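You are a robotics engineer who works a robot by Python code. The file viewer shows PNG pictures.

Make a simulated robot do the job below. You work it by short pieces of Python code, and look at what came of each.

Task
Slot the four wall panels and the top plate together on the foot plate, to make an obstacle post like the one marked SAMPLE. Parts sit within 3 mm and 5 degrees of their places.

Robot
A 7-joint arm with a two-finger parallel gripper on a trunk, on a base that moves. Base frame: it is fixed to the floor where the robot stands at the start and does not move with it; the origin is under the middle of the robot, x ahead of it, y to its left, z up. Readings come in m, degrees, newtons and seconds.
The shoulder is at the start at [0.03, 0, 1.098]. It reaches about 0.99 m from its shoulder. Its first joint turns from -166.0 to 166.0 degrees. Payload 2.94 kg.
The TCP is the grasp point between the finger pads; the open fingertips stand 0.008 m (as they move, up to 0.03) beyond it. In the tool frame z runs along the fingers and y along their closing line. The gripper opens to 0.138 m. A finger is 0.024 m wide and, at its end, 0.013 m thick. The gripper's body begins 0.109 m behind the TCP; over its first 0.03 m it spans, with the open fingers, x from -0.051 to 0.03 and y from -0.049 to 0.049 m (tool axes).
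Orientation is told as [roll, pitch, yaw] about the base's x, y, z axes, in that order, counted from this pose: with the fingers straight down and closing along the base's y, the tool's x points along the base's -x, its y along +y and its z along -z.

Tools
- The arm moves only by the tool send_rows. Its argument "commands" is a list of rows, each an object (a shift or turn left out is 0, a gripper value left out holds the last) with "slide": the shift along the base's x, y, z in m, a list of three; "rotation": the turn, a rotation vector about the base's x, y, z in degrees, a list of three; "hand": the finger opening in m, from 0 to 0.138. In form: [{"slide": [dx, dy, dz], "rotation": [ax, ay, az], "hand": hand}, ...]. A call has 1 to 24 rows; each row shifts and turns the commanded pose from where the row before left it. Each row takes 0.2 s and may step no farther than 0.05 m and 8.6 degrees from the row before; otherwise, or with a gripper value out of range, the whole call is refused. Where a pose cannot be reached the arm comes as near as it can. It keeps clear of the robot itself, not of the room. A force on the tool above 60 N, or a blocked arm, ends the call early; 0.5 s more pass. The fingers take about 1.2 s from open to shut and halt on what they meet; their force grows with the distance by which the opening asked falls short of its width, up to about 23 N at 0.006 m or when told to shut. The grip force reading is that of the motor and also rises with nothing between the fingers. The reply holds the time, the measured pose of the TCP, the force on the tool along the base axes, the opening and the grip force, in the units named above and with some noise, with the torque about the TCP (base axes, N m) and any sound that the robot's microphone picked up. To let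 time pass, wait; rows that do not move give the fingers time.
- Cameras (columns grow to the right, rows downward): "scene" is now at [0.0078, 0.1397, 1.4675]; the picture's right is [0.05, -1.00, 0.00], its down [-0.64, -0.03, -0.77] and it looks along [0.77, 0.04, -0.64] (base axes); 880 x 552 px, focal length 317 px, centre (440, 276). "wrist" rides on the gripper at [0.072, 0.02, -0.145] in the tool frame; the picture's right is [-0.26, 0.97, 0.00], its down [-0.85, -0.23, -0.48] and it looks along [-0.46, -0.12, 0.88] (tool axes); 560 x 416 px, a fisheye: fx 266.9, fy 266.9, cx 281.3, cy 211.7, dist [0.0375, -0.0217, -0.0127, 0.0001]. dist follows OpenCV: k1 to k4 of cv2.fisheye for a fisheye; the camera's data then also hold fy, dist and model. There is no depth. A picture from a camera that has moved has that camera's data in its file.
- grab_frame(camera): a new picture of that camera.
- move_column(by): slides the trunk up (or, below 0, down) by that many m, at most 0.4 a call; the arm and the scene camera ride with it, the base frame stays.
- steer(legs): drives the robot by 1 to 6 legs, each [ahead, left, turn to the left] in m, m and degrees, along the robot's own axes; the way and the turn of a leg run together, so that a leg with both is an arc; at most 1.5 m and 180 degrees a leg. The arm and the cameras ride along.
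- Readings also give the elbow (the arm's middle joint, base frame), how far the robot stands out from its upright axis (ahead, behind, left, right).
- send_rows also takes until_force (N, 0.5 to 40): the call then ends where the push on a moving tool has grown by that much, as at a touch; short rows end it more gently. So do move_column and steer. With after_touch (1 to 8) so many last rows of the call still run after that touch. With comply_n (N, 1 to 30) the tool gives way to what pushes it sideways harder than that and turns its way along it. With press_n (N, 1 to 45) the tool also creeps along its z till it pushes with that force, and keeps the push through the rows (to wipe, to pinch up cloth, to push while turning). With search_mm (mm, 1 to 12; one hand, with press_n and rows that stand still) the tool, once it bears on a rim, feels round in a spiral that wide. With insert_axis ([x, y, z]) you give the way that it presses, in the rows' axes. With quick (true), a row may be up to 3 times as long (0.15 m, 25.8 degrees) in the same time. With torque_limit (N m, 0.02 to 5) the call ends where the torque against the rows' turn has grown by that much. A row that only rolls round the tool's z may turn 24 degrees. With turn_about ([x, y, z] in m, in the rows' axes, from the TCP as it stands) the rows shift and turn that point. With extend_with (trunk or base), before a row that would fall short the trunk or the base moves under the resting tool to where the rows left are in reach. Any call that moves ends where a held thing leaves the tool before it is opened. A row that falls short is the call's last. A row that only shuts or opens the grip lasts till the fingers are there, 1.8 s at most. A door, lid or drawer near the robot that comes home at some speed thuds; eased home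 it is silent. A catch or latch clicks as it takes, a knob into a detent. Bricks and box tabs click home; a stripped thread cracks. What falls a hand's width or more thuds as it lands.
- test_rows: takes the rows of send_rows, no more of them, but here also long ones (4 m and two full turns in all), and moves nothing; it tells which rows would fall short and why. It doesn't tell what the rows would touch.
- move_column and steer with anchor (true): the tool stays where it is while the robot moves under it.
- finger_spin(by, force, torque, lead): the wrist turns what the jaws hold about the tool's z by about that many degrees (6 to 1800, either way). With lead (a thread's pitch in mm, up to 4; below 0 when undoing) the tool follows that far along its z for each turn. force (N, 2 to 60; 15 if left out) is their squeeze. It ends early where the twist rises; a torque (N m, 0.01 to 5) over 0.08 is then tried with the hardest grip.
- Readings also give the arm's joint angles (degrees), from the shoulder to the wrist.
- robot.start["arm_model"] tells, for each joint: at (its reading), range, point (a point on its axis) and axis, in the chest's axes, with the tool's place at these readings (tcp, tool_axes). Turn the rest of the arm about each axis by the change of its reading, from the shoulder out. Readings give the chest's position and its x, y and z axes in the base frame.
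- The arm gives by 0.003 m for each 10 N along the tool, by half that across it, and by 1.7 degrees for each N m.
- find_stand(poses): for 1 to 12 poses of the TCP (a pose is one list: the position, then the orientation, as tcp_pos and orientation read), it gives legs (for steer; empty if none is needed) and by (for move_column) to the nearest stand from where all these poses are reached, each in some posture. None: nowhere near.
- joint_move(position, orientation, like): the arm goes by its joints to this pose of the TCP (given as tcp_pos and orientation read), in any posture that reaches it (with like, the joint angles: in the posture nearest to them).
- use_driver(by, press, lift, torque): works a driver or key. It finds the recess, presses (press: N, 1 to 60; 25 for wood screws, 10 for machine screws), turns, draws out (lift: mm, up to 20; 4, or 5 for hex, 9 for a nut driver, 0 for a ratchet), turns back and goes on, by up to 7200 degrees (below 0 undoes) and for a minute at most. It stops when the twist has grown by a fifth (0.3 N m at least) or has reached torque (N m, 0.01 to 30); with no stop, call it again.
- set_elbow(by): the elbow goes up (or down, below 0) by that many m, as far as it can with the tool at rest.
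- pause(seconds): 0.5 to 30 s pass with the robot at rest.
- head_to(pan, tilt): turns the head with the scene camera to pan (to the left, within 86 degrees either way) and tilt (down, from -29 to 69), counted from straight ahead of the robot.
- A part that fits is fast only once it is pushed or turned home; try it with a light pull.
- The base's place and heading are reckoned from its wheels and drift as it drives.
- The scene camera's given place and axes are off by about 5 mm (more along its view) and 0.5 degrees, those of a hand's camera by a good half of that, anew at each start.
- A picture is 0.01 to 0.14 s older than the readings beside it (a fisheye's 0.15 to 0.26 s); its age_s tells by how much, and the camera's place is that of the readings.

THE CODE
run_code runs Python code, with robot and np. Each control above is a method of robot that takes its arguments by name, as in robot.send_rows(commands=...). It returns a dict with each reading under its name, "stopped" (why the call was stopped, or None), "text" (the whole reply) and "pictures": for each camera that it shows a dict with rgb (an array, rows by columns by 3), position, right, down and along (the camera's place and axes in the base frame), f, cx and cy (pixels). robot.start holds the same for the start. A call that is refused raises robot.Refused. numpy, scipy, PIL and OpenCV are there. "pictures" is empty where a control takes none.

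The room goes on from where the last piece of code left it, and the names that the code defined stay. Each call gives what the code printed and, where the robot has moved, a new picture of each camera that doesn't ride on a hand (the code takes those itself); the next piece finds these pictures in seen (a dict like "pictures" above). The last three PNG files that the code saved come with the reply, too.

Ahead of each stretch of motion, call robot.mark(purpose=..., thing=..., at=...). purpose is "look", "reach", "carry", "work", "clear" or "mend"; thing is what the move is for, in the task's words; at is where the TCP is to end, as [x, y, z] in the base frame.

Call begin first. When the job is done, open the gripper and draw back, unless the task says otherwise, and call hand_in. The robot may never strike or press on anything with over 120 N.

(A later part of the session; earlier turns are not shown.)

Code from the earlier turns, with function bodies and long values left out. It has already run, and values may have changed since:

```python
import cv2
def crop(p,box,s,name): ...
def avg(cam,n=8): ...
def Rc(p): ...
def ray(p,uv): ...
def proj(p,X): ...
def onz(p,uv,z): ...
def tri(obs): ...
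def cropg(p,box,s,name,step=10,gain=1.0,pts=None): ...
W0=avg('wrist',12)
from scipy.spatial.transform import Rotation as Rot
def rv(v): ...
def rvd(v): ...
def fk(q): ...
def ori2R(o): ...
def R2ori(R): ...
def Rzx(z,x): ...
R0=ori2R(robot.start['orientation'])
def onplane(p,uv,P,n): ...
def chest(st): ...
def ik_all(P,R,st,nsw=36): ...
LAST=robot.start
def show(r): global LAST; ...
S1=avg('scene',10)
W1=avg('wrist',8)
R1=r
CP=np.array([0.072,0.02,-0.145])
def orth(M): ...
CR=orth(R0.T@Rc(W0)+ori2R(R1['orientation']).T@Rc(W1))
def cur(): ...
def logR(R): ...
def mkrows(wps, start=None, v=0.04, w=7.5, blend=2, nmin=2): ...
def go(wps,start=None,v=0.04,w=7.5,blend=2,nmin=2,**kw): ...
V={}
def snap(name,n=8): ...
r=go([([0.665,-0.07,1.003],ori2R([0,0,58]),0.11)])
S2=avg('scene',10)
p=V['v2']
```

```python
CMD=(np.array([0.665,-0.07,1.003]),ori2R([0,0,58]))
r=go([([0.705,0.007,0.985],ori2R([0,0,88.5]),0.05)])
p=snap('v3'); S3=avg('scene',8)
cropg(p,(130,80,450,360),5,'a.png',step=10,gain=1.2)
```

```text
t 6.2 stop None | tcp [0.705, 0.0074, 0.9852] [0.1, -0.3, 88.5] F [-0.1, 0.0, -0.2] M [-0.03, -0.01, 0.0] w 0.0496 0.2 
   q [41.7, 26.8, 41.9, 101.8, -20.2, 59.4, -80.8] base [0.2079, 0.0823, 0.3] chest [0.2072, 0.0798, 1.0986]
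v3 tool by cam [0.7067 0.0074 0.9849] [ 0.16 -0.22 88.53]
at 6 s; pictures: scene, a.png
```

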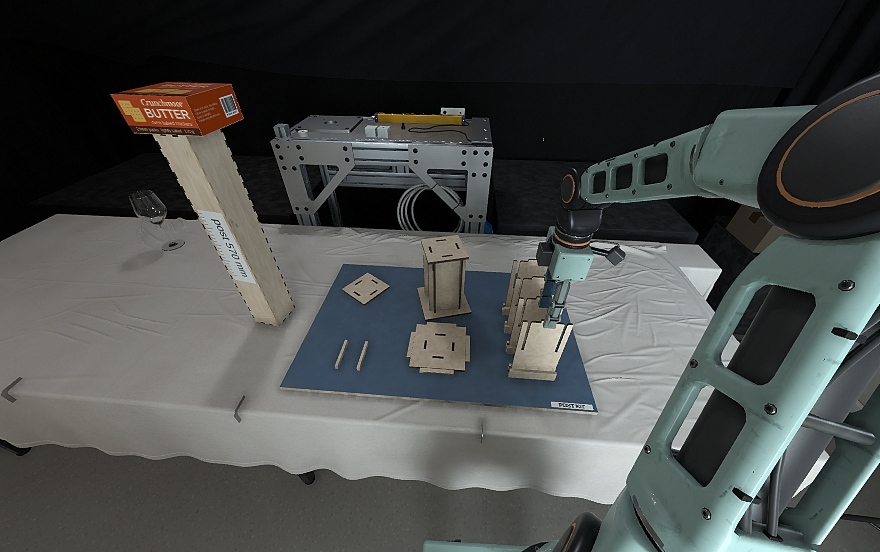

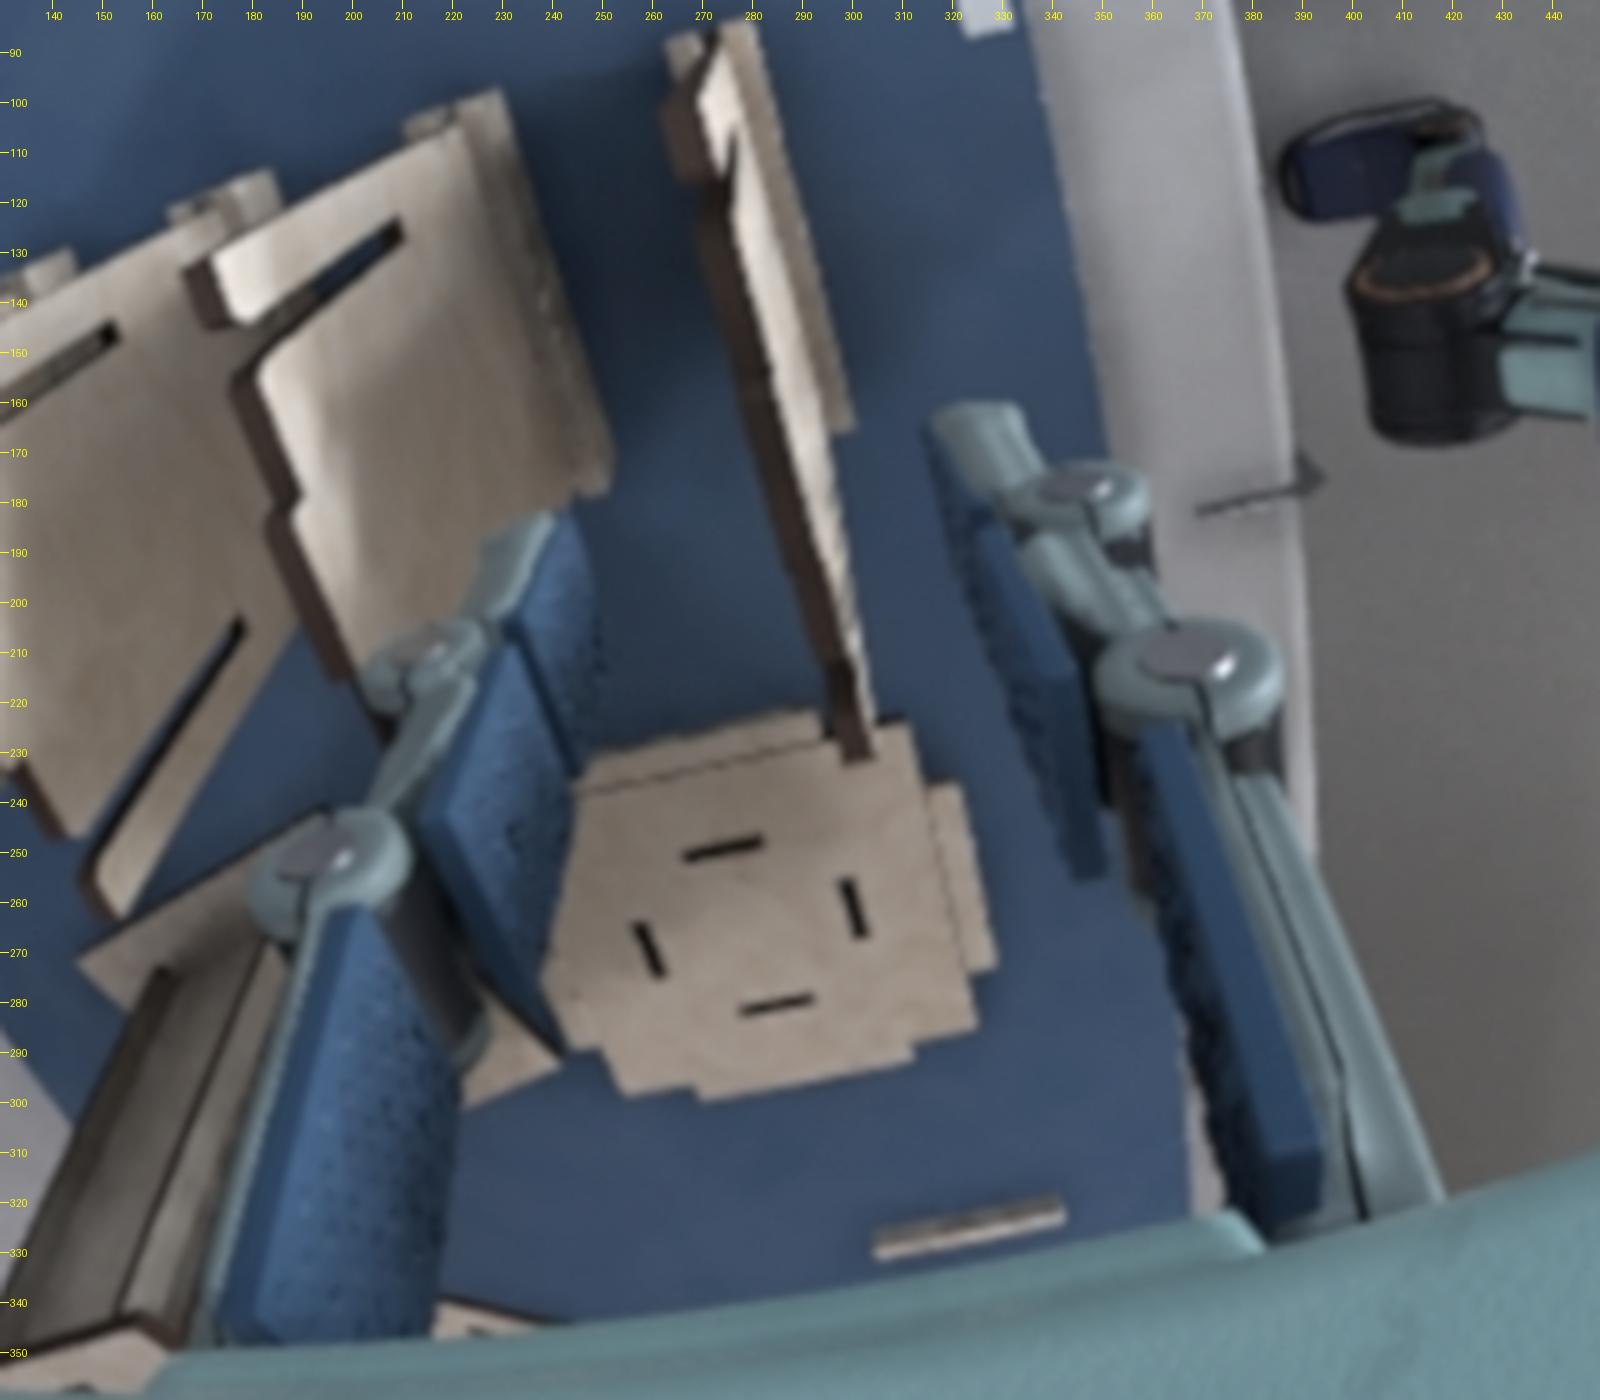

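```python
from scipy.ndimage import map_coordinates
from matplotlib.path import Path as MPath
```

```text
Traceback (most recent call last):
  File "code15", line 3, in <module>
    from matplotlib.path import Path as MPath
ModuleNotFoundError: No module named 'matplotlib'
at 6 s; pictures: none, as the robot has not moved
```

```python
from scipy.ndimage import map_coordinates
import time
PAR={}; PRI={}
def setp(n,v,s):
    PAR[n]=np.array(v,float).copy(); PRI[n]=(np.array(v,float).copy(),np.ones(len(v))*np.array(s,float))
# shapes: W,H,tabw,tabh,slot centre,slot width,thickness
setp('pan',[.112,.200,.030,.005,.040,.0055,.0045],[.003,.004,.002,.002,.002,.0015,.0015])
setp('plt',[.150,.120,.031,.0055],[.003,.003,.002,.0015])
setp('he',[0]*6,[.003]*3+[.4]*3); setp('sc',[0,0,0,0,0,0],[.006,.006,.01]+[.6]*3); setp('bias',[0,0],[.3,.3])
setp('matsz',[.52,.80],[.02,.02])
def pan_outline(P):
    W,H,tw,th,a,s,t=P['pan']; w=W/2;h=H/2;c=.002;cl=.005
    pts=[(-w,-h),(-tw/2,-h),(-tw/2,-h-th),(tw/2,-h-th),(tw/2,-h),(w,-h),(w,h),(a+s/2+c,h),(a+s/2,h-cl),(a+s/2,0),(a-s/2,0),(a-s/2,h-cl),(a-s/2-c,h),(tw/2,h),(tw/2,h+th),(-tw/2,h+th),(-tw/2,h),(-a+s/2+c,h),(-a+s/2,h-cl),(-a+s/2,0),(-a-s/2,0),(-a-s/2,h-cl),(-a-s/2-c,h),(-w,h)]
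    return [np.array(pts)],t
def rect(cx,cy,lx,ly,hole=False):
    a=np.array([(cx-lx/2,cy-ly/2),(cx+lx/2,cy-ly/2),(cx+lx/2,cy+ly/2),(cx-lx/2,cy+ly/2)]); return a[::-1] if hole else a
def plate_outline(P,k,holes=True):
    F=P['plt'][k]; l,s=P['plt'][2:]; a=P['pan'][4]
    return [rect(0,0,F,F)]+([rect(a,0,s,l,1),rect(-a,0,s,l,1),rect(0,a,l,s,1),rect(0,-a,l,s,1)] if holes else []),P['pan'][6]
def shape(P,kind):
    if kind=='pan': return pan_outline(P)
    if kind=='foot': return plate_outline(P,0)
    if kind=='sfoot': return plate_outline(P,0,False)
    if kind=='top': return plate_outline(P,1)
    if kind=='mat': return [rect(0,0,*P['matsz'])],0.0
OBJ={}
def addobj(n,kind,pos,Rb,s=(.01,.01,.01,3,3,3),parent=None):
    OBJ[n]=dict(kind=kind,Rb=Rb,parent=parent); setp(n,list(pos)+[0,0,0],s)
def toolpose(P,vn):
    p=V[vn]; d=P['d_'+p.get('same',vn)]; return p['Tm']+d[:3], rvd(d[3:])@p['Rm']
def objpose(P,n,vn=None):
    o=OBJ[n]; x=P[n]; T,R=x[:3],rvd(x[3:])@o['Rb']
    if o['parent']=='tool': Tt,Rt=toolpose(P,vn); return Tt+Rt@T,Rt@R
    if o['parent']: Tt,Rt=objpose(P,o['parent'],vn); return Tt+Rt@T,Rt@R
    return T,R
def campose(P,vn):
    p=V[vn]; q={k:p[k] for k in ('f','cx','cy','fy','dist','model') if k in p}
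    if p.get('model')=='fisheye':
        T,R=toolpose(P,vn); h=P['he']; pos=T+R@(CP+h[:3]); M=R@rvd(h[3:])@CR
    else:
        h=P['sc']; d=P['d_'+p.get('same',vn)]; M0=orth(Rc(p)); pos=p['position']+M0@h[:3]+d[:3]; M=rvd(d[3:])@M0@rvd(h[3:])
    q.update(position=pos,right=M[:,0],down=M[:,1],along=M[:,2]); return q
def addview(vn,objs,p=None,s=(.0007,.0007,.0007,.08,.08,.08),mask=None):
    if p is not None: V[vn]=p
    p=V[vn]; p['objs']=list(objs); p['fl']=p['rgb'].astype(float)
    m=np.zeros(p['rgb'].shape[:2],np.uint8)
    if p.get('model')=='fisheye':
        p['Tm']=(p['T']+p['Tt'])/2; p['Rm']=orth(p['R']+p['Rt'])
        cv2.fillPoly(m,[np.array([(60,416),(88,350),(160,345),(280,335),(378,317),(390,321),(470,298),(490,305),(530,385),(560,416)])],1)
        q={k:p[k] for k in ('f','cx','cy','fy','dist','model')}; q.update(position=CP,right=CR[:,0],down=CR[:,1],along=CR[:,2])
        w=p['w']/2; zt=np.interp(p['w'],[0,.05,.11,.138],[.030,.031,.021,.009])
        for sg in (1,-1):
            for bx in ([(x,sg*y,z) for x in(-.014,.014) for y in (w-.001,w+.014) for z in (zt+.001,zt-.04)],[(x,sg*y,z) for x in(-.017,.017) for y in (w-.001,w+.02) for z in (zt-.03,zt-.085)],[(x,sg*y,z) for x in(-.017,.017) for y,z in ((w-.002,zt-.075),(w+.02,zt-.08),(.018,-.115),(.05,-.115))]):
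                cv2.fillConvexPoly(m,cv2.convexHull(proj(q,np.array(bx)).round().astype(np.int32)),1)
        yy,xx=np.mgrid[:416,:560]; m[np.hypot(xx-281,yy-212)>275]=1
    for pl in (mask or []): cv2.fillPoly(m,[np.array(pl,np.int32)],1)
    m[:4]=1;m[-4:]=1;m[:,:4]=1;m[:,-4:]=1
    p['mask']=cv2.dilate(m,np.ones((3,3),np.uint8)); setp('d_'+vn,[0]*6,s)
def segs(P,kind):
    loops,t=shape(P,kind); return np.vstack(loops),np.vstack([np.roll(l,-1,0) for l in loops]),t
def inpoly(pts,loop):
    x,y=pts[:,0][:,None],pts[:,1][:,None]; a=loop;b=np.roll(loop,-1,0)
    c=((a[:,1]>y)!=(b[:,1]>y))&(x<(b[:,0]-a[:,0])*(y-a[:,1])/(b[:,1]-a[:,1]+1e-15)+a[:,0]); return c.sum(1)%2==1
def boxes(P):
    T,R=objpose(P,'foot'); B=[]
    for i in range(4): B.append((T+R@[-.0745+.0758*i,-.250,.012],R,np.array([.014,.063,.017])))
    for k in range(4):
        Rk=R@rvd([0,0,90*k]); B.append((T+Rk@[.081,0,0],Rk,np.array([.009,.049,.005])))
    T,R=objpose(P,'sfoot'); B.append((T+R@[0,0,.1],R,np.array([.057,.057,.096])))
    return B
def occluded(P,vn,C,X,own):
    occ=np.zeros(len(X),bool); D=X-C
    for n in V[vn]['objs']:
        if n==own or n=='mat': continue
        T,R=objpose(P,n,vn); loops,t=shape(P,OBJ[n]['kind']); c=R.T@(C-T); d=D@R
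        for zz in (-t/2,0,t/2):
            s=(zz-c[2])/d[:,2]; h=c+d*s[:,None]; occ|=(s>0)&(s<1.002)&inpoly(h[:,:2],loops[0])
    for T,R,hs in boxes(P):
        c=R.T@(C-T); d=D@R; t1=(-hs-c)/d; t2=(hs-c)/d; lo=np.minimum(t1,t2).max(1); hi=np.maximum(t1,t2).min(1); occ|=(lo<hi)&(lo<1)&(hi>0)
    return occ
def measure(vn,rng=3.,thr=7.,P=None):
    P=P or PAR; p=V[vn]; cam=campose(P,vn); C=cam['position']; out=[]
    for n in p['objs']:
        kind=OBJ[n]['kind']; T,R=objpose(P,n,vn); A,B,t=segs(P,kind); c=R.T@(C-T); side=np.sign(c[2])
        w3=lambda xy,z:np.c_[xy,np.ones(len(xy))*z]@R.T+T
        L=np.linalg.norm(proj(cam,w3(A,side*t/2))-proj(cam,w3(B,side*t/2)),axis=1); I=[];S=[];SD=[]
        for i,l in enumerate(L):
            if l<4.5: continue
            k=int(max(1,min((l-4)/2.5,60 if kind=='mat' else 25))); s=(2+(l-4)*(np.arange(k)+.5)/k)/l
            I+=[i]*k; S+=list(s); SD+=[side]*k
            e=B[i]-A[i]; no=np.array([e[1],-e[0]])
            if kind!='mat' and (c[:2]-A[i])@no>0 and ((kind=='pan' and i in (0,2,4,5,6,12,14,16,22,23)) or (kind in('top',) and i<4)): I+=[i]*k; S+=list(s); SD+=[-side]*k
        if not I: continue
        I=np.array(I);S=np.array(S);SD=np.array(SD); xy=A[I]+(B[I]-A[I])*S[:,None]; e=B[I]-A[I]; e/=np.linalg.norm(e,axis=1)[:,None]; no=np.c_[e[:,1],-e[:,0]]
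        X=w3(xy,SD*t/2); uv=proj(cam,X); tg=proj(cam,w3(xy+e*1e-4,SD*t/2))-uv; tg/=np.linalg.norm(tg,axis=1)[:,None]; nn=np.c_[tg[:,1],-tg[:,0]]
        sc=((proj(cam,w3(xy+no*1e-3,SD*t/2))-uv)*nn).sum(1); nn*=np.sign(sc)[:,None]
        far=SD!=side; wid=np.abs(((proj(cam,w3(xy,-SD*t/2))-uv)*nn).sum(1))
        ok=~(far&(wid<2.8))
        if kind=='pan': ok&=~(np.isin(I,(7,8,9,10,11,17,18,19,20,21,1,3,13,15))&(np.abs(sc)<.3))
        dist=np.linalg.norm(X-C,axis=1)[:,None]; n3=nn[:,:1]*cam['right']+nn[:,1:]*cam['down']
        for o in (-2,0,2): ok&=~occluded(P,vn,C,X+n3*dist*o/cam['f'],n)
        for o in (-2,0,2):
            ui=(uv+nn*o).round().astype(int); ok&=p['mask'][np.clip(ui[:,1],0,p['mask'].shape[0]-1),np.clip(ui[:,0],0,p['mask'].shape[1]-1)]==0
        if not ok.any(): continue
        I,S,SD,uv,nn,tg,far=I[ok],S[ok],SD[ok],uv[ok],nn[ok],tg[ok],far[ok]
        os_=np.arange(-rng-1.25,rng+1.26,.25); prof=0
        for a in (-.8,0,.8):
            g=uv[:,None]+nn[:,None]*os_[None,:,None]+tg[:,None]*a
            prof=prof+np.stack([map_coordinates(p['fl'][...,ch],[g[...,1],g[...,0]],order=1,mode='nearest') for ch in range(3)],-1)/3
        G=(prof[:,6:]+prof[:,5:-1]+prof[:,4:-2]-prof[:,2:-4]-prof[:,1:-5]-prof[:,:-6])/3; oc=os_[3:-3]
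        sc_=np.where(far[:,None],G[...,2]*1.3,G[...,0]*(1 if kind=='mat' else -1))
        j=np.argmax(sc_*np.exp(-.5*(oc/(rng*1.2))**2),1)
        ar=np.arange(len(j))
        for _ in range(3):
            jm=np.clip(j-1,0,len(oc)-1); jp=np.clip(j+1,0,len(oc)-1); j=np.where(sc_[ar,jp]>sc_[ar,j],jp,np.where(sc_[ar,jm]>sc_[ar,j],jm,j))
        good=(j>0)&(j<len(oc)-1)&(sc_[ar,j]>thr); j=np.clip(j,1,len(oc)-2)
        a,b,c_=sc_[ar,j-1],sc_[ar,j],sc_[ar,j+1]; off=oc[j]+.25*np.clip(.5*(a-c_)/(a-2*b+c_-1e-9),-1,1)
        if good.any(): out.append(dict(vn=vn,n=n,I=I[good],S=S[good],SD=SD[good],uv=(uv+nn*off[:,None])[good],nn=nn[good],pol=np.where(far|(kind=='mat'),-1,1)[good]))
    return out
def res1(P,m,cam=None):
    cam=cam or campose(P,m['vn']); T,R=objpose(P,m['n'],m['vn']); A,B,t=segs(P,OBJ[m['n']]['kind'])
    xy=A[m['I']]+(B[m['I']]-A[m['I']])*m['S'][:,None]; uv=proj(cam,np.c_[xy,m['SD']*t/2]@R.T+T)
    return ((uv-m['uv'])*m['nn']).sum(1)+m['pol']*P['bias'][0 if 'model' in cam else 1]
def deps(m):
    p=V[m['vn']]; d={'pan','plt','bias','he' if 'model' in p else 'sc','d_'+p.get('same',m['vn'])}; n=m['n']
    if n=='mat': d.add('matsz')
    while n and n!='tool': d.add(n); n=OBJ[n]['parent']
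    return d
SIG={}
def fit(views,free,rngs=(5,4,3,2,1.5,1.5),sig=.6,verbose=True):
    idx={};k=0
    for n in free: idx[n]=slice(k,k+len(PAR[n]));k+=len(PAR[n])
    for rg in rngs:
        M=[m for vn in views for m in measure(vn,rg)]
        Js=[];rs=[]
        for m in M:
            r0=res1(PAR,m); J=np.zeros((len(r0),k))
            for n in deps(m)&set(free):
                for i in range(len(PAR[n])):
                    h=PRI[n][1][i]*1e-3; PAR[n][i]+=h; J[:,idx[n].start+i]=(res1(PAR,m)-r0)*1e3; PAR[n][i]-=h
            Js.append(J);rs.append(r0)
        J=np.vstack(Js);r=np.concatenate(rs); z=np.concatenate([(PAR[n]-PRI[n][0])/PRI[n][1] for n in free]); dx=np.zeros(k)
        for it in range(8):
            e=r+J@dx; w=1/(1+(e/(.22*rg))**2)/sig**2; Hs=J.T@(J*w[:,None])+np.eye(k); dx=-np.linalg.solve(Hs,J.T@(w*r)+z)
        for n in free: PAR[n]+=dx[idx[n]]*PRI[n][1]
    Cv=np.sqrt(np.diag(np.linalg.inv(Hs)))
    for n in free:
        SIG[n]=Cv[idx[n]]*PRI[n][1]
        if verbose: print(n,PAR[n],'+-',SIG[n])
    if verbose:
        for vn in views: print(vn,[(m['n'],len(m['I']),round(float(np.median(np.abs(res1(PAR,m)))),2)) for m in M if m['vn']==vn])
    return M
def overlay(vn,box,s,name,gain=1.2,dots=True):
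    cam=campose(PAR,vn); pl=[]
    for n in V[vn]['objs']:
        T,R=objpose(PAR,n,vn); A,B,t=segs(PAR,OBJ[n]['kind']); side=np.sign((R.T@(cam['position']-T))[2])
        for a,b in zip(A,B):
            xy=np.linspace(a,b,20); pl.append(proj(cam,np.c_[xy,np.ones(20)*side*t/2]@R.T+T))
    if dots: pl+=[[u] for m in measure(vn,1.5) for u in m['uv']]
    cropg(V[vn],box,s,name,gain=gain,pts=pl,step=20)
RP=np.array([[0,0,1],[1,0,0],[0,1,0.]])  # u=+y, v=+z, n=+x
Y=rvd([0,0,-1.5])
for i in range(4): addobj('p%d'%(i+1),'pan',[.7065+.0758*i,.0065-.002*i,.835],Y@RP,(.005,.005,.005,1,1.5,2))
addobj('foot','foot',[.787,.2555,.7305],Y,(.005,.005,.005,.01,.01,2))
addobj('top','top',[1.0245,.5255,.7305],rvd([0,0,53.7]),(.01,.01,.005,.01,.01,3))
addobj('sfoot','sfoot',[.981,.2545,.7305],rvd([0,0,15.6]),(.01,.01,.005,.01,.01,3))
addobj('stop','top',[0,0,.2045],np.eye(3),(.0003,.0003,.004,.01,.01,.1),parent='sfoot')
addobj('mat','mat',[.889,.254,.728],Y,(.01,.01,.005,.01,.01,2))
ALL=['mat','foot','top','sfoot','stop','p1','p2','p3','p4']
for vn in ('v1','v2','v3'): addview(vn,ALL)
addview('s1',ALL,S1,s=[.0002]*3+[.02]*3)
t0=time.time()
M=fit(['v1','v2','v3','s1'],['he','sc','matsz']+ALL,rngs=(6,5,4),verbose=False)
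M=fit(['v1','v2','v3','s1'],['he','sc','pan','plt','bias','matsz','d_v1','d_v2','d_v3']+ALL,rngs=(3,2,1.5,1.5))
print(time.time()-t0)
overlay('v3',(60,60,380,340),5,'a.png'); overlay('v2',(160,120,420,350),6,'b.png'); overlay('s1',(300,230,600,430),5,'c.png')
```

```text
he [-0.0002 -0.0016  0.0019 -0.1113 -0.0995 -0.3307] +- [0.0009 0.0009 0.0018 0.0816 0.0771 0.2193]
sc [-0.0042 -0.0034 -0.0164 -0.2862  0.1815 -0.0664] +- [0.0022 0.0022 0.003  0.0923 0.1812 0.1493]
pan [0.1116 0.2033 0.0306 0.0078 0.0406 0.0066 0.006 ] +- [0.0005 0.0021 0.0005 0.0001 0.0002 0.0002 0.0001]
plt [0.1528 0.1183 0.031  0.007 ] +- [0.0008 0.0009 0.002  0.0005]
bias [0.2423 0.0384] +- [0.0604 0.0523]
matsz [0.5298 0.8135] +- [0.0024 0.0034]
d_v1 [-0.0003  0.0003 -0.0006 -0.0109  0.0347  0.0611] +- [0.0007 0.0007 0.0006 0.0694 0.0705 0.0563]
d_v2 [ 0.0008  0.0006  0.0002  0.0436 -0.071   0.0652] +- [0.0005 0.0005 0.0005 0.0581 0.0601 0.053 ]
d_v3 [ 0.     -0.0007  0.0003 -0.0333  0.056  -0.1112] +- [0.0006 0.0006 0.0005 0.0618 0.0629 0.0532]
mat [ 0.8841  0.2526  0.7239 -0.0002 -0.     -0.2313] +- [0.0019 0.0018 0.0018 0.01   0.01   0.2189]
foot [ 0.7815  0.2554  0.7298  0.0002 -0.0002 -0.2324] +- [0.0015 0.0016 0.0018 0.01   0.01   0.2817]
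top [ 1.0194  0.5274  0.73    0.0001 -0.0001  0.1795] +- [0.0034 0.0031 0.0022 0.01   0.01   0.8047]
sfoot [ 0.9736  0.2524  0.7308 -0.     -0.0003  0.3496] +- [0.0021 0.0021 0.0019 0.01   0.01   0.3732]
stop [ 0.     -0.      0.2113  0.     -0.0001 -0.0038] +- [0.0003 0.0003 0.001  0.01   0.01   0.0992]
p1 [ 0.7023  0.0035  0.8363 -0.0417 -0.1894 -0.1366] +- [0.0009 0.0009 0.0017 0.1566 0.1316 0.2353]
p2 [ 0.7782  0.0013  0.8364  0.0221 -0.1564 -0.1914] +- [0.0011 0.0011 0.0017 0.1428 0.2637 0.265 ]
p3 [ 0.8543 -0.0009  0.8364 -0.1355 -0.1078 -0.4293] +- [0.0014 0.0013 0.0017 0.1478 0.3308 0.2994]
p4 [ 0.9303 -0.0032  0.8369 -0.0622 -0.3332 -0.3076] +- [0.0018 0.0015 0.0018 0.1587 0.7196 0.4164]
v1 [('mat', 95, 0.1), ('foot', 36, 0.11), ('top', 22, 0.06), ('sfoot', 6, 0.09), ('stop', 26, 0.12), ('p1', 3, 0.22), ('p2', 20, 0.15), ('p3', 8, 0.1), ('p4', 2, 0.22)]
v2 [('mat', 77, 0.08), ('foot', 31, 0.08), ('sfoot', 32, 0.09), ('p1', 149, 0.14), ('p2', 151, 0.12), ('p3', 67, 0.1), ('p4', 12, 0.37)]
v3 [('mat', 96, 0.06), ('foot', 49, 0.09), ('sfoot', 14, 0.05), ('p1', 97, 0.12), ('p2', 89, 0.08), ('p3', 176, 0.12), ('p4', 130, 0.08)]
s1 [('mat', 189, 0.1), ('foot', 32, 0.15), ('top', 46, 0.05), ('sfoot', 34, 0.13), ('stop', 55, 0.15), ('p1', 78, 0.08), ('p2', 57, 0.14), ('p3', 51, 0.15), ('p4', 41, 0.18)]
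2.133054733276367
at 6 s; pictures: a.png, b.png, c.png
```

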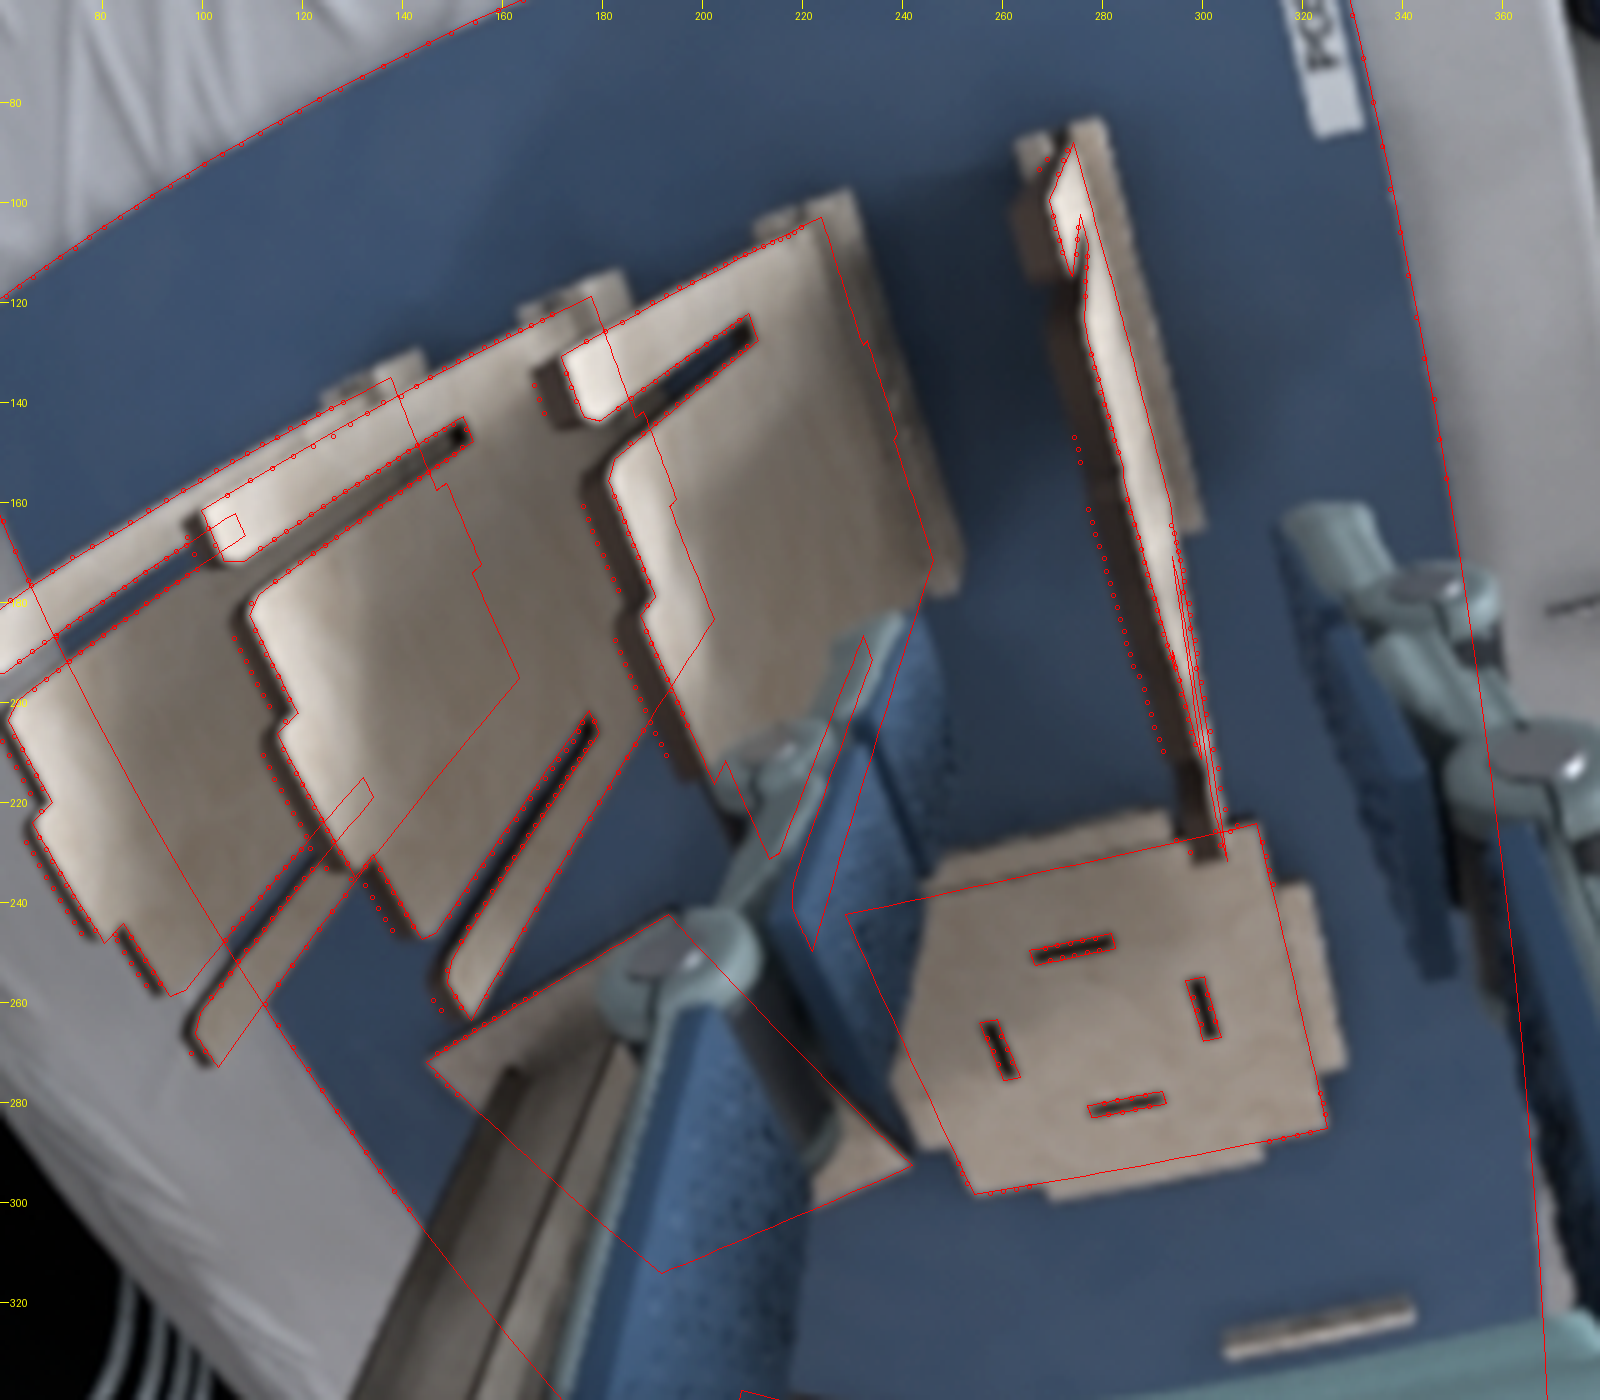

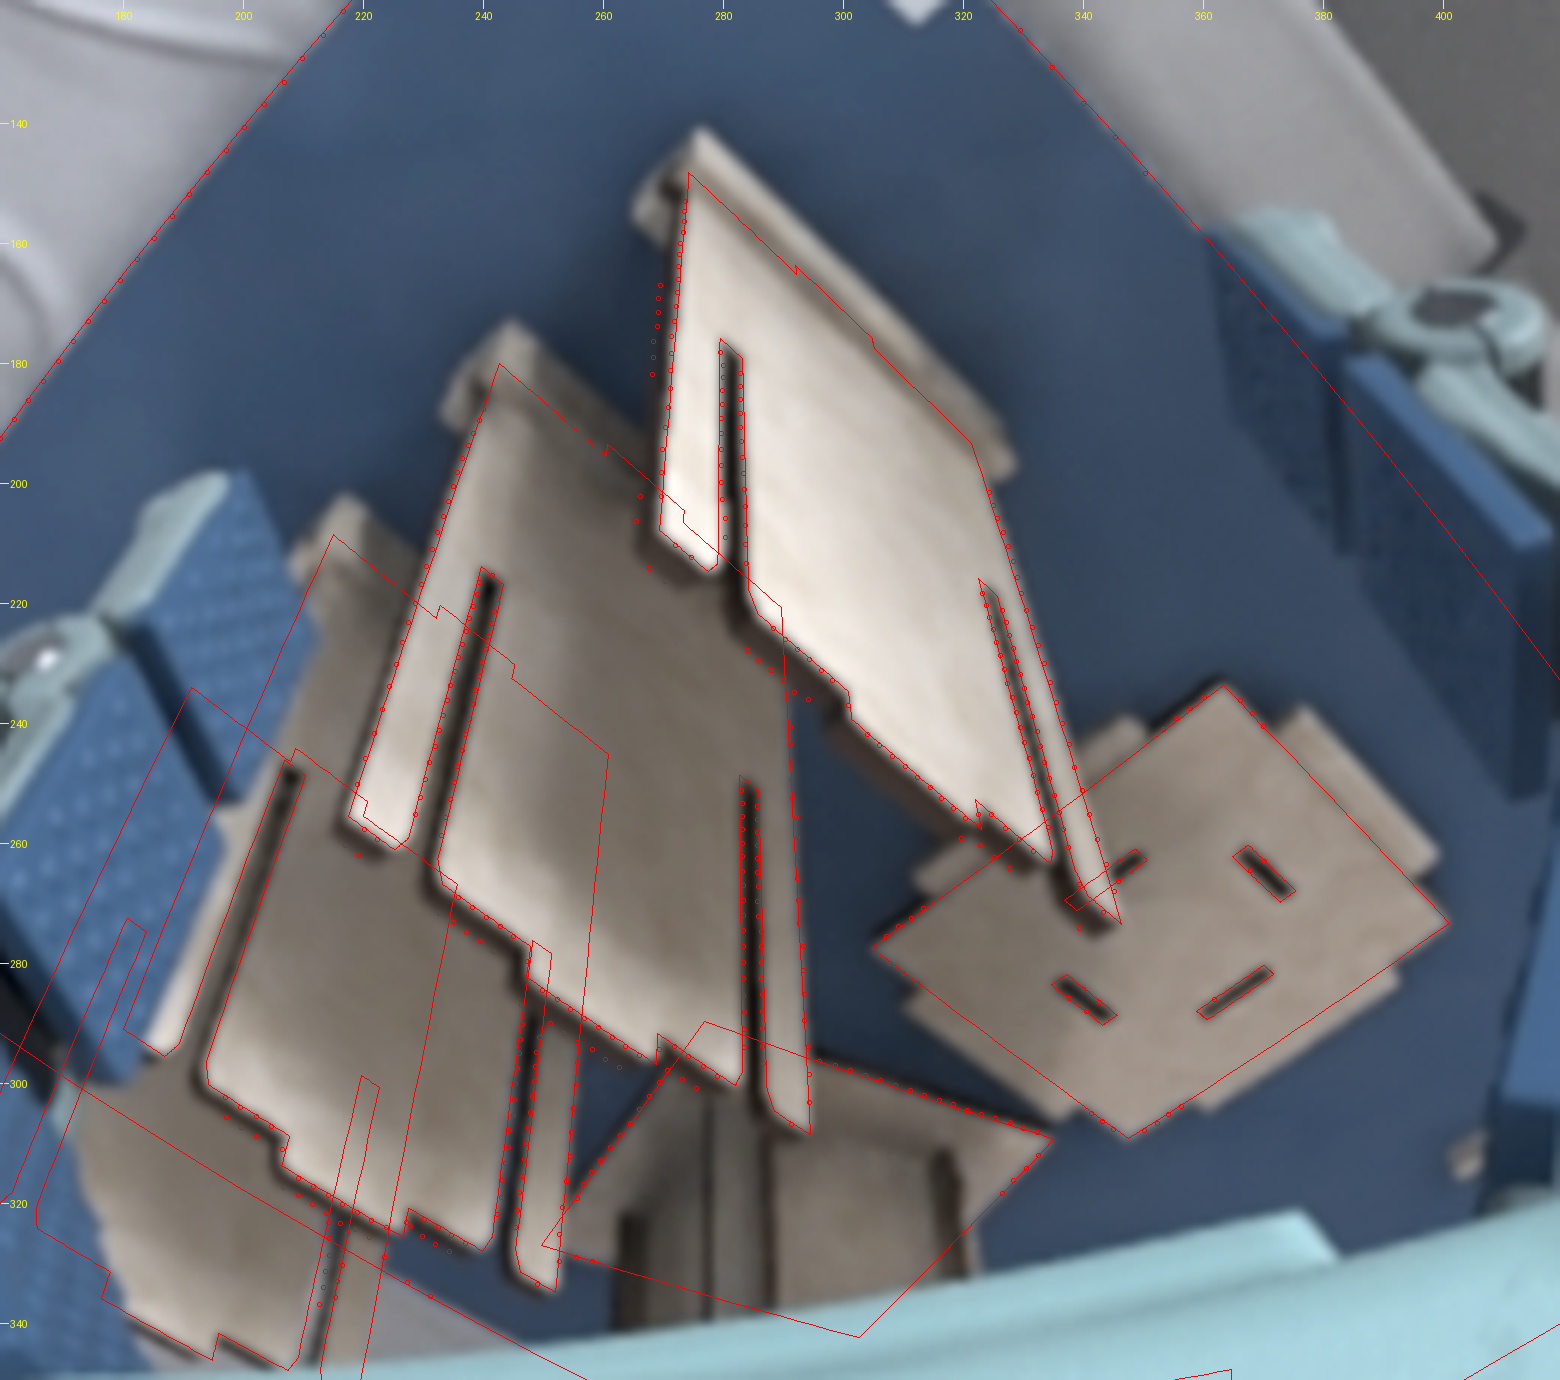

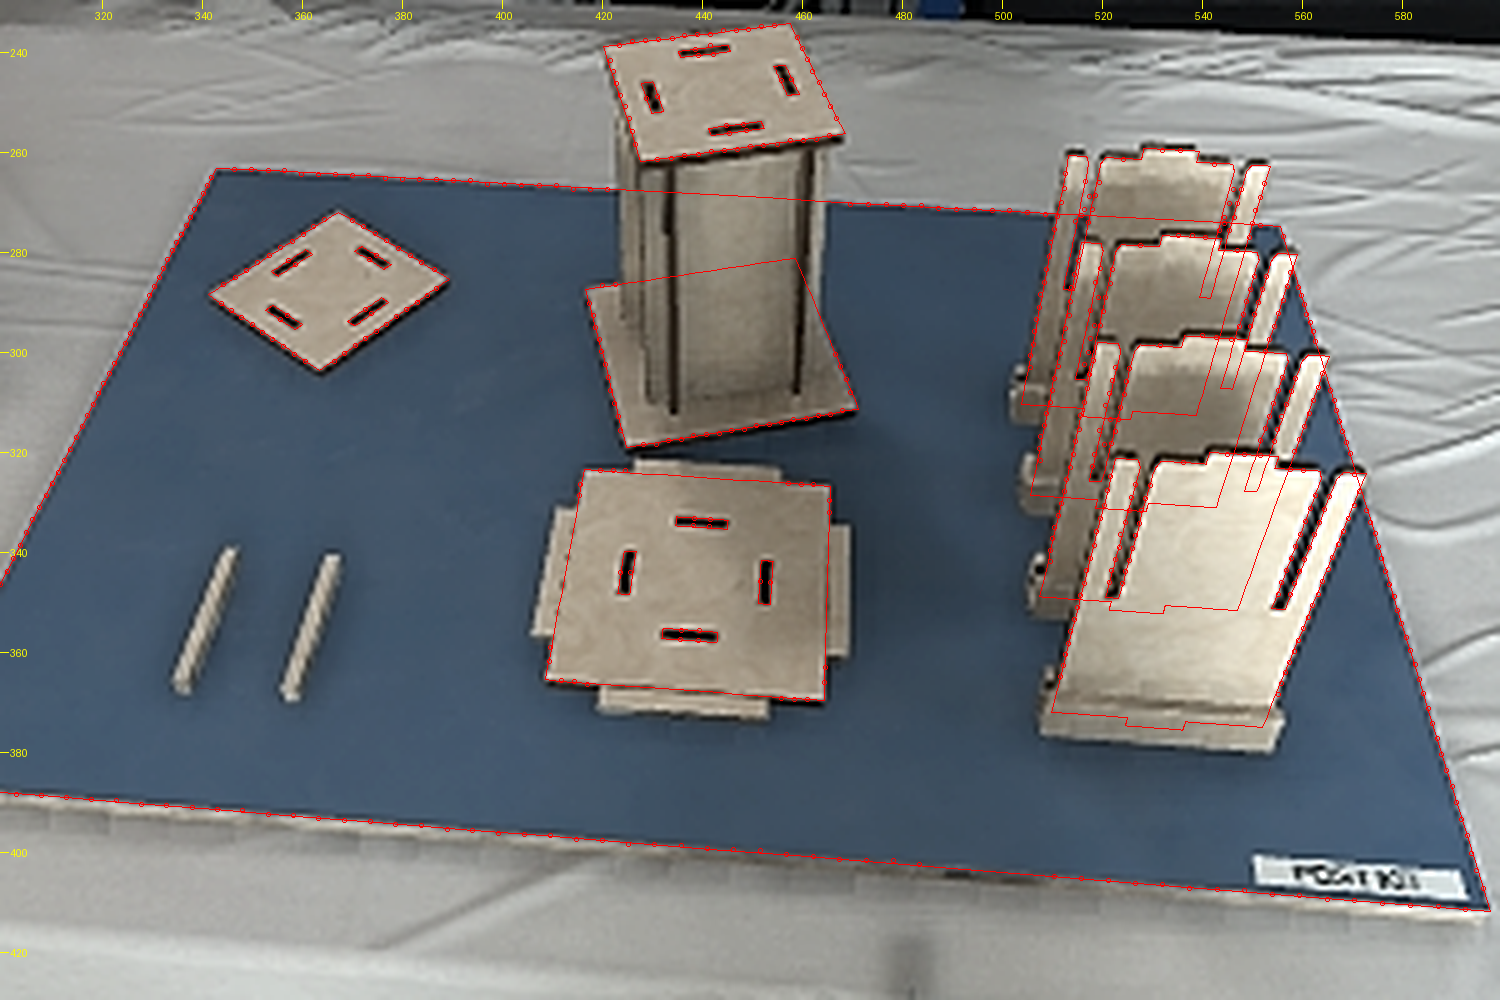

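```python
import copy
sav=copy.deepcopy((PAR,PRI))
PRI['plt'][1][0]=.0001; PRI['pan'][1][4]=.00005; PRI['pan'][0][3]=.008; PRI['pan'][0][6]=.006
M=fit(['v1','v2','v3','s1'],['he','sc','pan','plt','bias','matsz','d_v1','d_v2','d_v3']+ALL,rngs=(2,2,1.5,1.5))
def toolcam():
    h=PAR['he']; M=rvd(h[3:])@CR; q={k:V['v1'][k] for k in ('f','cx','cy','fy','dist','model')}; q.update(position=CP+h[:3],right=M[:,0],down=M[:,1],along=M[:,2]); return q
tc=toolcam(); w=.0496/2
pl=[proj(tc,np.array([(.012,s*w,-.04),(.012,s*w,.03),(-.012,s*w,.03),(-.012,s*w,-.04)])) for s in (1,-1)]
cropg(V['v3'],(200,150,370,300),9,'a.png',gain=1.8,pts=pl)
```

```text
he [-0.0009 -0.0001  0.0044 -0.1028 -0.0617 -0.3085] +- [0.0009 0.0008 0.0016 0.0822 0.0774 0.2204]
sc [-0.001  -0.0013 -0.0089 -0.303   0.1905 -0.0411] +- [0.0019 0.0021 0.0019 0.0935 0.182  0.1499]
pan [0.1099 0.2026 0.03   0.0077 0.04   0.0067 0.0061] +- [0.0002 0.0021 0.0005 0.0001 0.     0.0002 0.0001]
plt [0.15   0.1164 0.031  0.0073] +- [0.0001 0.0007 0.002  0.0004]
bias [0.3305 0.1   ] +- [0.0523 0.0491]
matsz [0.524  0.8045] +- [0.0015 0.0019]
d_v1 [-0.0002  0.0006 -0.0007 -0.0122  0.0332  0.059 ] +- [0.0007 0.0006 0.0006 0.0696 0.0707 0.0564]
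d_v2 [ 0.0011  0.0006  0.0002  0.0388 -0.078   0.0636] +- [0.0005 0.0005 0.0005 0.0583 0.0605 0.0531]
d_v3 [ 0.     -0.0008  0.0003 -0.0351  0.0622 -0.1098] +- [0.0006 0.0006 0.0005 0.0621 0.063  0.0533]
mat [ 0.8806  0.2493  0.7261 -0.0003  0.0001 -0.2598] +- [0.0015 0.0015 0.0017 0.01   0.01   0.22  ]
foot [ 0.7789  0.2518  0.7321  0.0003 -0.0003 -0.2697] +- [0.0013 0.0012 0.0017 0.01   0.01   0.29  ]
top [ 1.015   0.5211  0.7315  0.     -0.      0.1137] +- [0.0031 0.0024 0.0022 0.01   0.01   0.8104]
sfoot [ 0.969   0.249   0.7324  0.0001 -0.0003  0.2769] +- [0.0016 0.0018 0.0018 0.01   0.01   0.3779]
stop [ 0.     -0.      0.2092  0.     -0.0001 -0.0035] +- [0.0003 0.0003 0.0008 0.01   0.01   0.0992]
p1 [ 0.7008  0.0031  0.8366 -0.0411 -0.2491 -0.1583] +- [0.0008 0.0009 0.0017 0.1568 0.1319 0.2369]
p2 [ 0.7758  0.001   0.8367  0.0295 -0.2795 -0.171 ] +- [0.0009 0.0011 0.0017 0.1408 0.2563 0.2647]
p3 [ 0.8509 -0.0013  0.8368 -0.1243 -0.2722 -0.4066] +- [0.0009 0.0013 0.0017 0.1463 0.3248 0.3045]
p4 [ 0.9262 -0.0035  0.8373 -0.0717 -0.6025 -0.2562] +- [0.0012 0.0015 0.0018 0.1573 0.7132 0.4134]
v1 [('mat', 95, 0.1), ('foot', 36, 0.14), ('top', 22, 0.06), ('sfoot', 7, 0.2), ('stop', 26, 0.08), ('p1', 3, 0.32), ('p2', 21, 0.12), ('p3', 8, 0.11), ('p4', 2, 0.3)]
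v2 [('mat', 76, 0.08), ('foot', 29, 0.11), ('sfoot', 31, 0.1), ('p1', 150, 0.15), ('p2', 151, 0.09), ('p3', 67, 0.09), ('p4', 12, 0.37)]
v3 [('mat', 96, 0.06), ('foot', 48, 0.11), ('sfoot', 13, 0.06), ('p1', 93, 0.11), ('p2', 89, 0.08), ('p3', 175, 0.12), ('p4', 130, 0.08)]
s1 [('mat', 190, 0.1), ('foot', 30, 0.12), ('top', 46, 0.06), ('sfoot', 32, 0.09), ('stop', 55, 0.16), ('p1', 76, 0.09), ('p2', 57, 0.13), ('p3', 51, 0.12), ('p4', 41, 0.19)]
at 6 s; pictures: a.png
```

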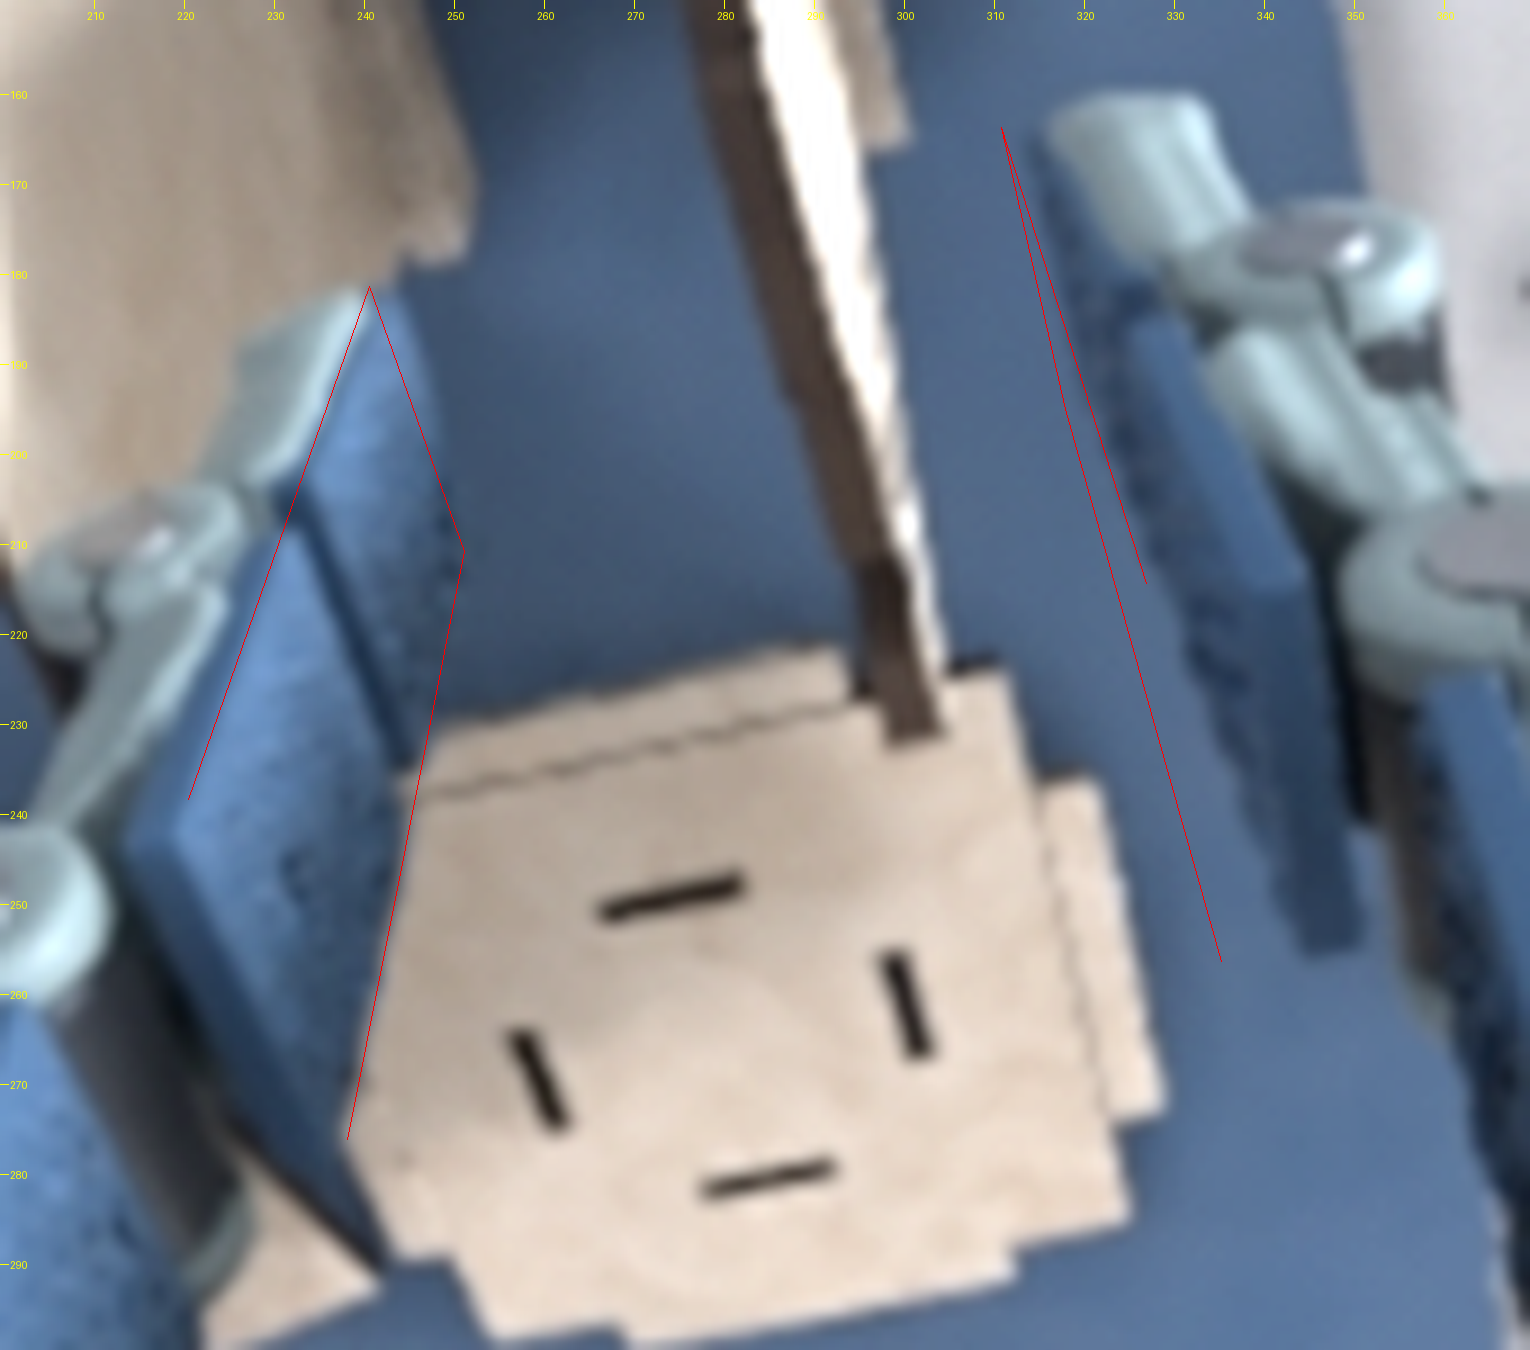

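```python
PRI['he'][0][1]=-.0017; PRI['he'][1][1]=.0005
PRI['plt'][1][0]=.0006; PRI['pan'][1][4]=.0002
M=fit(['v1','v2','v3','s1'],['he','sc','pan','plt','bias','matsz','d_v1','d_v2','d_v3']+ALL,rngs=(2,1.5,1.5),verbose=False)
print(PAR['he'],PAR['pan'],PAR['foot'])
T,R=objpose(PAR,'p1'); top=T+R@[0,.1,0]; print(top,toolpose(PAR,'v3')[0])
G=np.array([top[0],top[1],0.941]); RG=ori2R([0,0,88.3])
robot.mark(purpose='reach',thing='wall panel',at=G.tolist())
r=go([(G,RG,0.022)],start=toolpose(PAR,'v3'),v=.02)
r=show(robot.send_rows(commands=[{'hand':0.0}]))
print(r['text'])
p=snap('v4')
cropg(p,(130,40,450,360),5,'a.png',step=10,gain=1.2)
```

```text
[-0.0008 -0.0015  0.0035 -0.1444 -0.0647 -0.3634] [0.1105 0.2028 0.0302 0.0078 0.0402 0.0067 0.0061] [ 0.78    0.2531  0.7312  0.0003 -0.0003 -0.2268]
[0.7014 0.0032 0.9364] [0.7057 0.0064 0.9854]
t 7.4 stop None | tcp [0.7015, 0.0038, 0.9412] [0.1, 0.3, 88.6] F [0.0, -0.1, 0.0] M [0.01, -0.01, 0.03] w 0.0217 0.1 
   q [40.0, 29.6, 39.4, 105.5, -23.4, 53.2, -78.4] base [0.208, 0.0823, 0.3] chest [0.2072, 0.0797, 1.0986]
t 8.2 stop None | tcp [0.7014, 0.0039, 0.9409] [-0.4, 0.2, 88.6] F [0.3, -0.5, -0.1] M [0.02, -0.01, -0.03] w 0.006 23.0 
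   q [40.3, 29.3, 39.5, 106.1, -23.4, 52.4, -78.4] base [0.2079, 0.0823, 0.3] chest [0.2076, 0.0788, 1.0985]
time: 8.2
tcp_pos: [0.7014, 0.0039, 0.9409]
orientation: [-0.4, 0.2, 88.6]
force: [0.3, -0.5, -0.1]
mean force: [-0.22, 0.17, 0.06]
moment: [0.02, -0.01, -0.03]
gripper_width: 0.006
grasp_force: 23.0
joint angles: [40.3, 29.3, 39.5, 106.1, -23.4, 52.4, -78.4]
elbow: [0.4023, -0.0316, 1.3977]
joints allow a turn about the tool's z of: [320.0, -120.0]
trunk travel left (down, up): [-0.318, 0.135]
robot x, y, heading: [0.2079, 0.0823, 0.3]
stands out: [0.541, 0.283, 0.283, 0.283]
chest position: [0.2076, 0.0788, 1.0985]
chest axes: [[1.0, 0.0014, 0.0], [-0.0014, 1.0, 0.0], [0.0, 0.0, 1.0]]
head pan, tilt: [3.1, 39.7]
v4 tool by cam [0.7007 0.0053 0.9409] [-0.35  0.22 88.56]
at 8 s; pictures: scene, a.png
```

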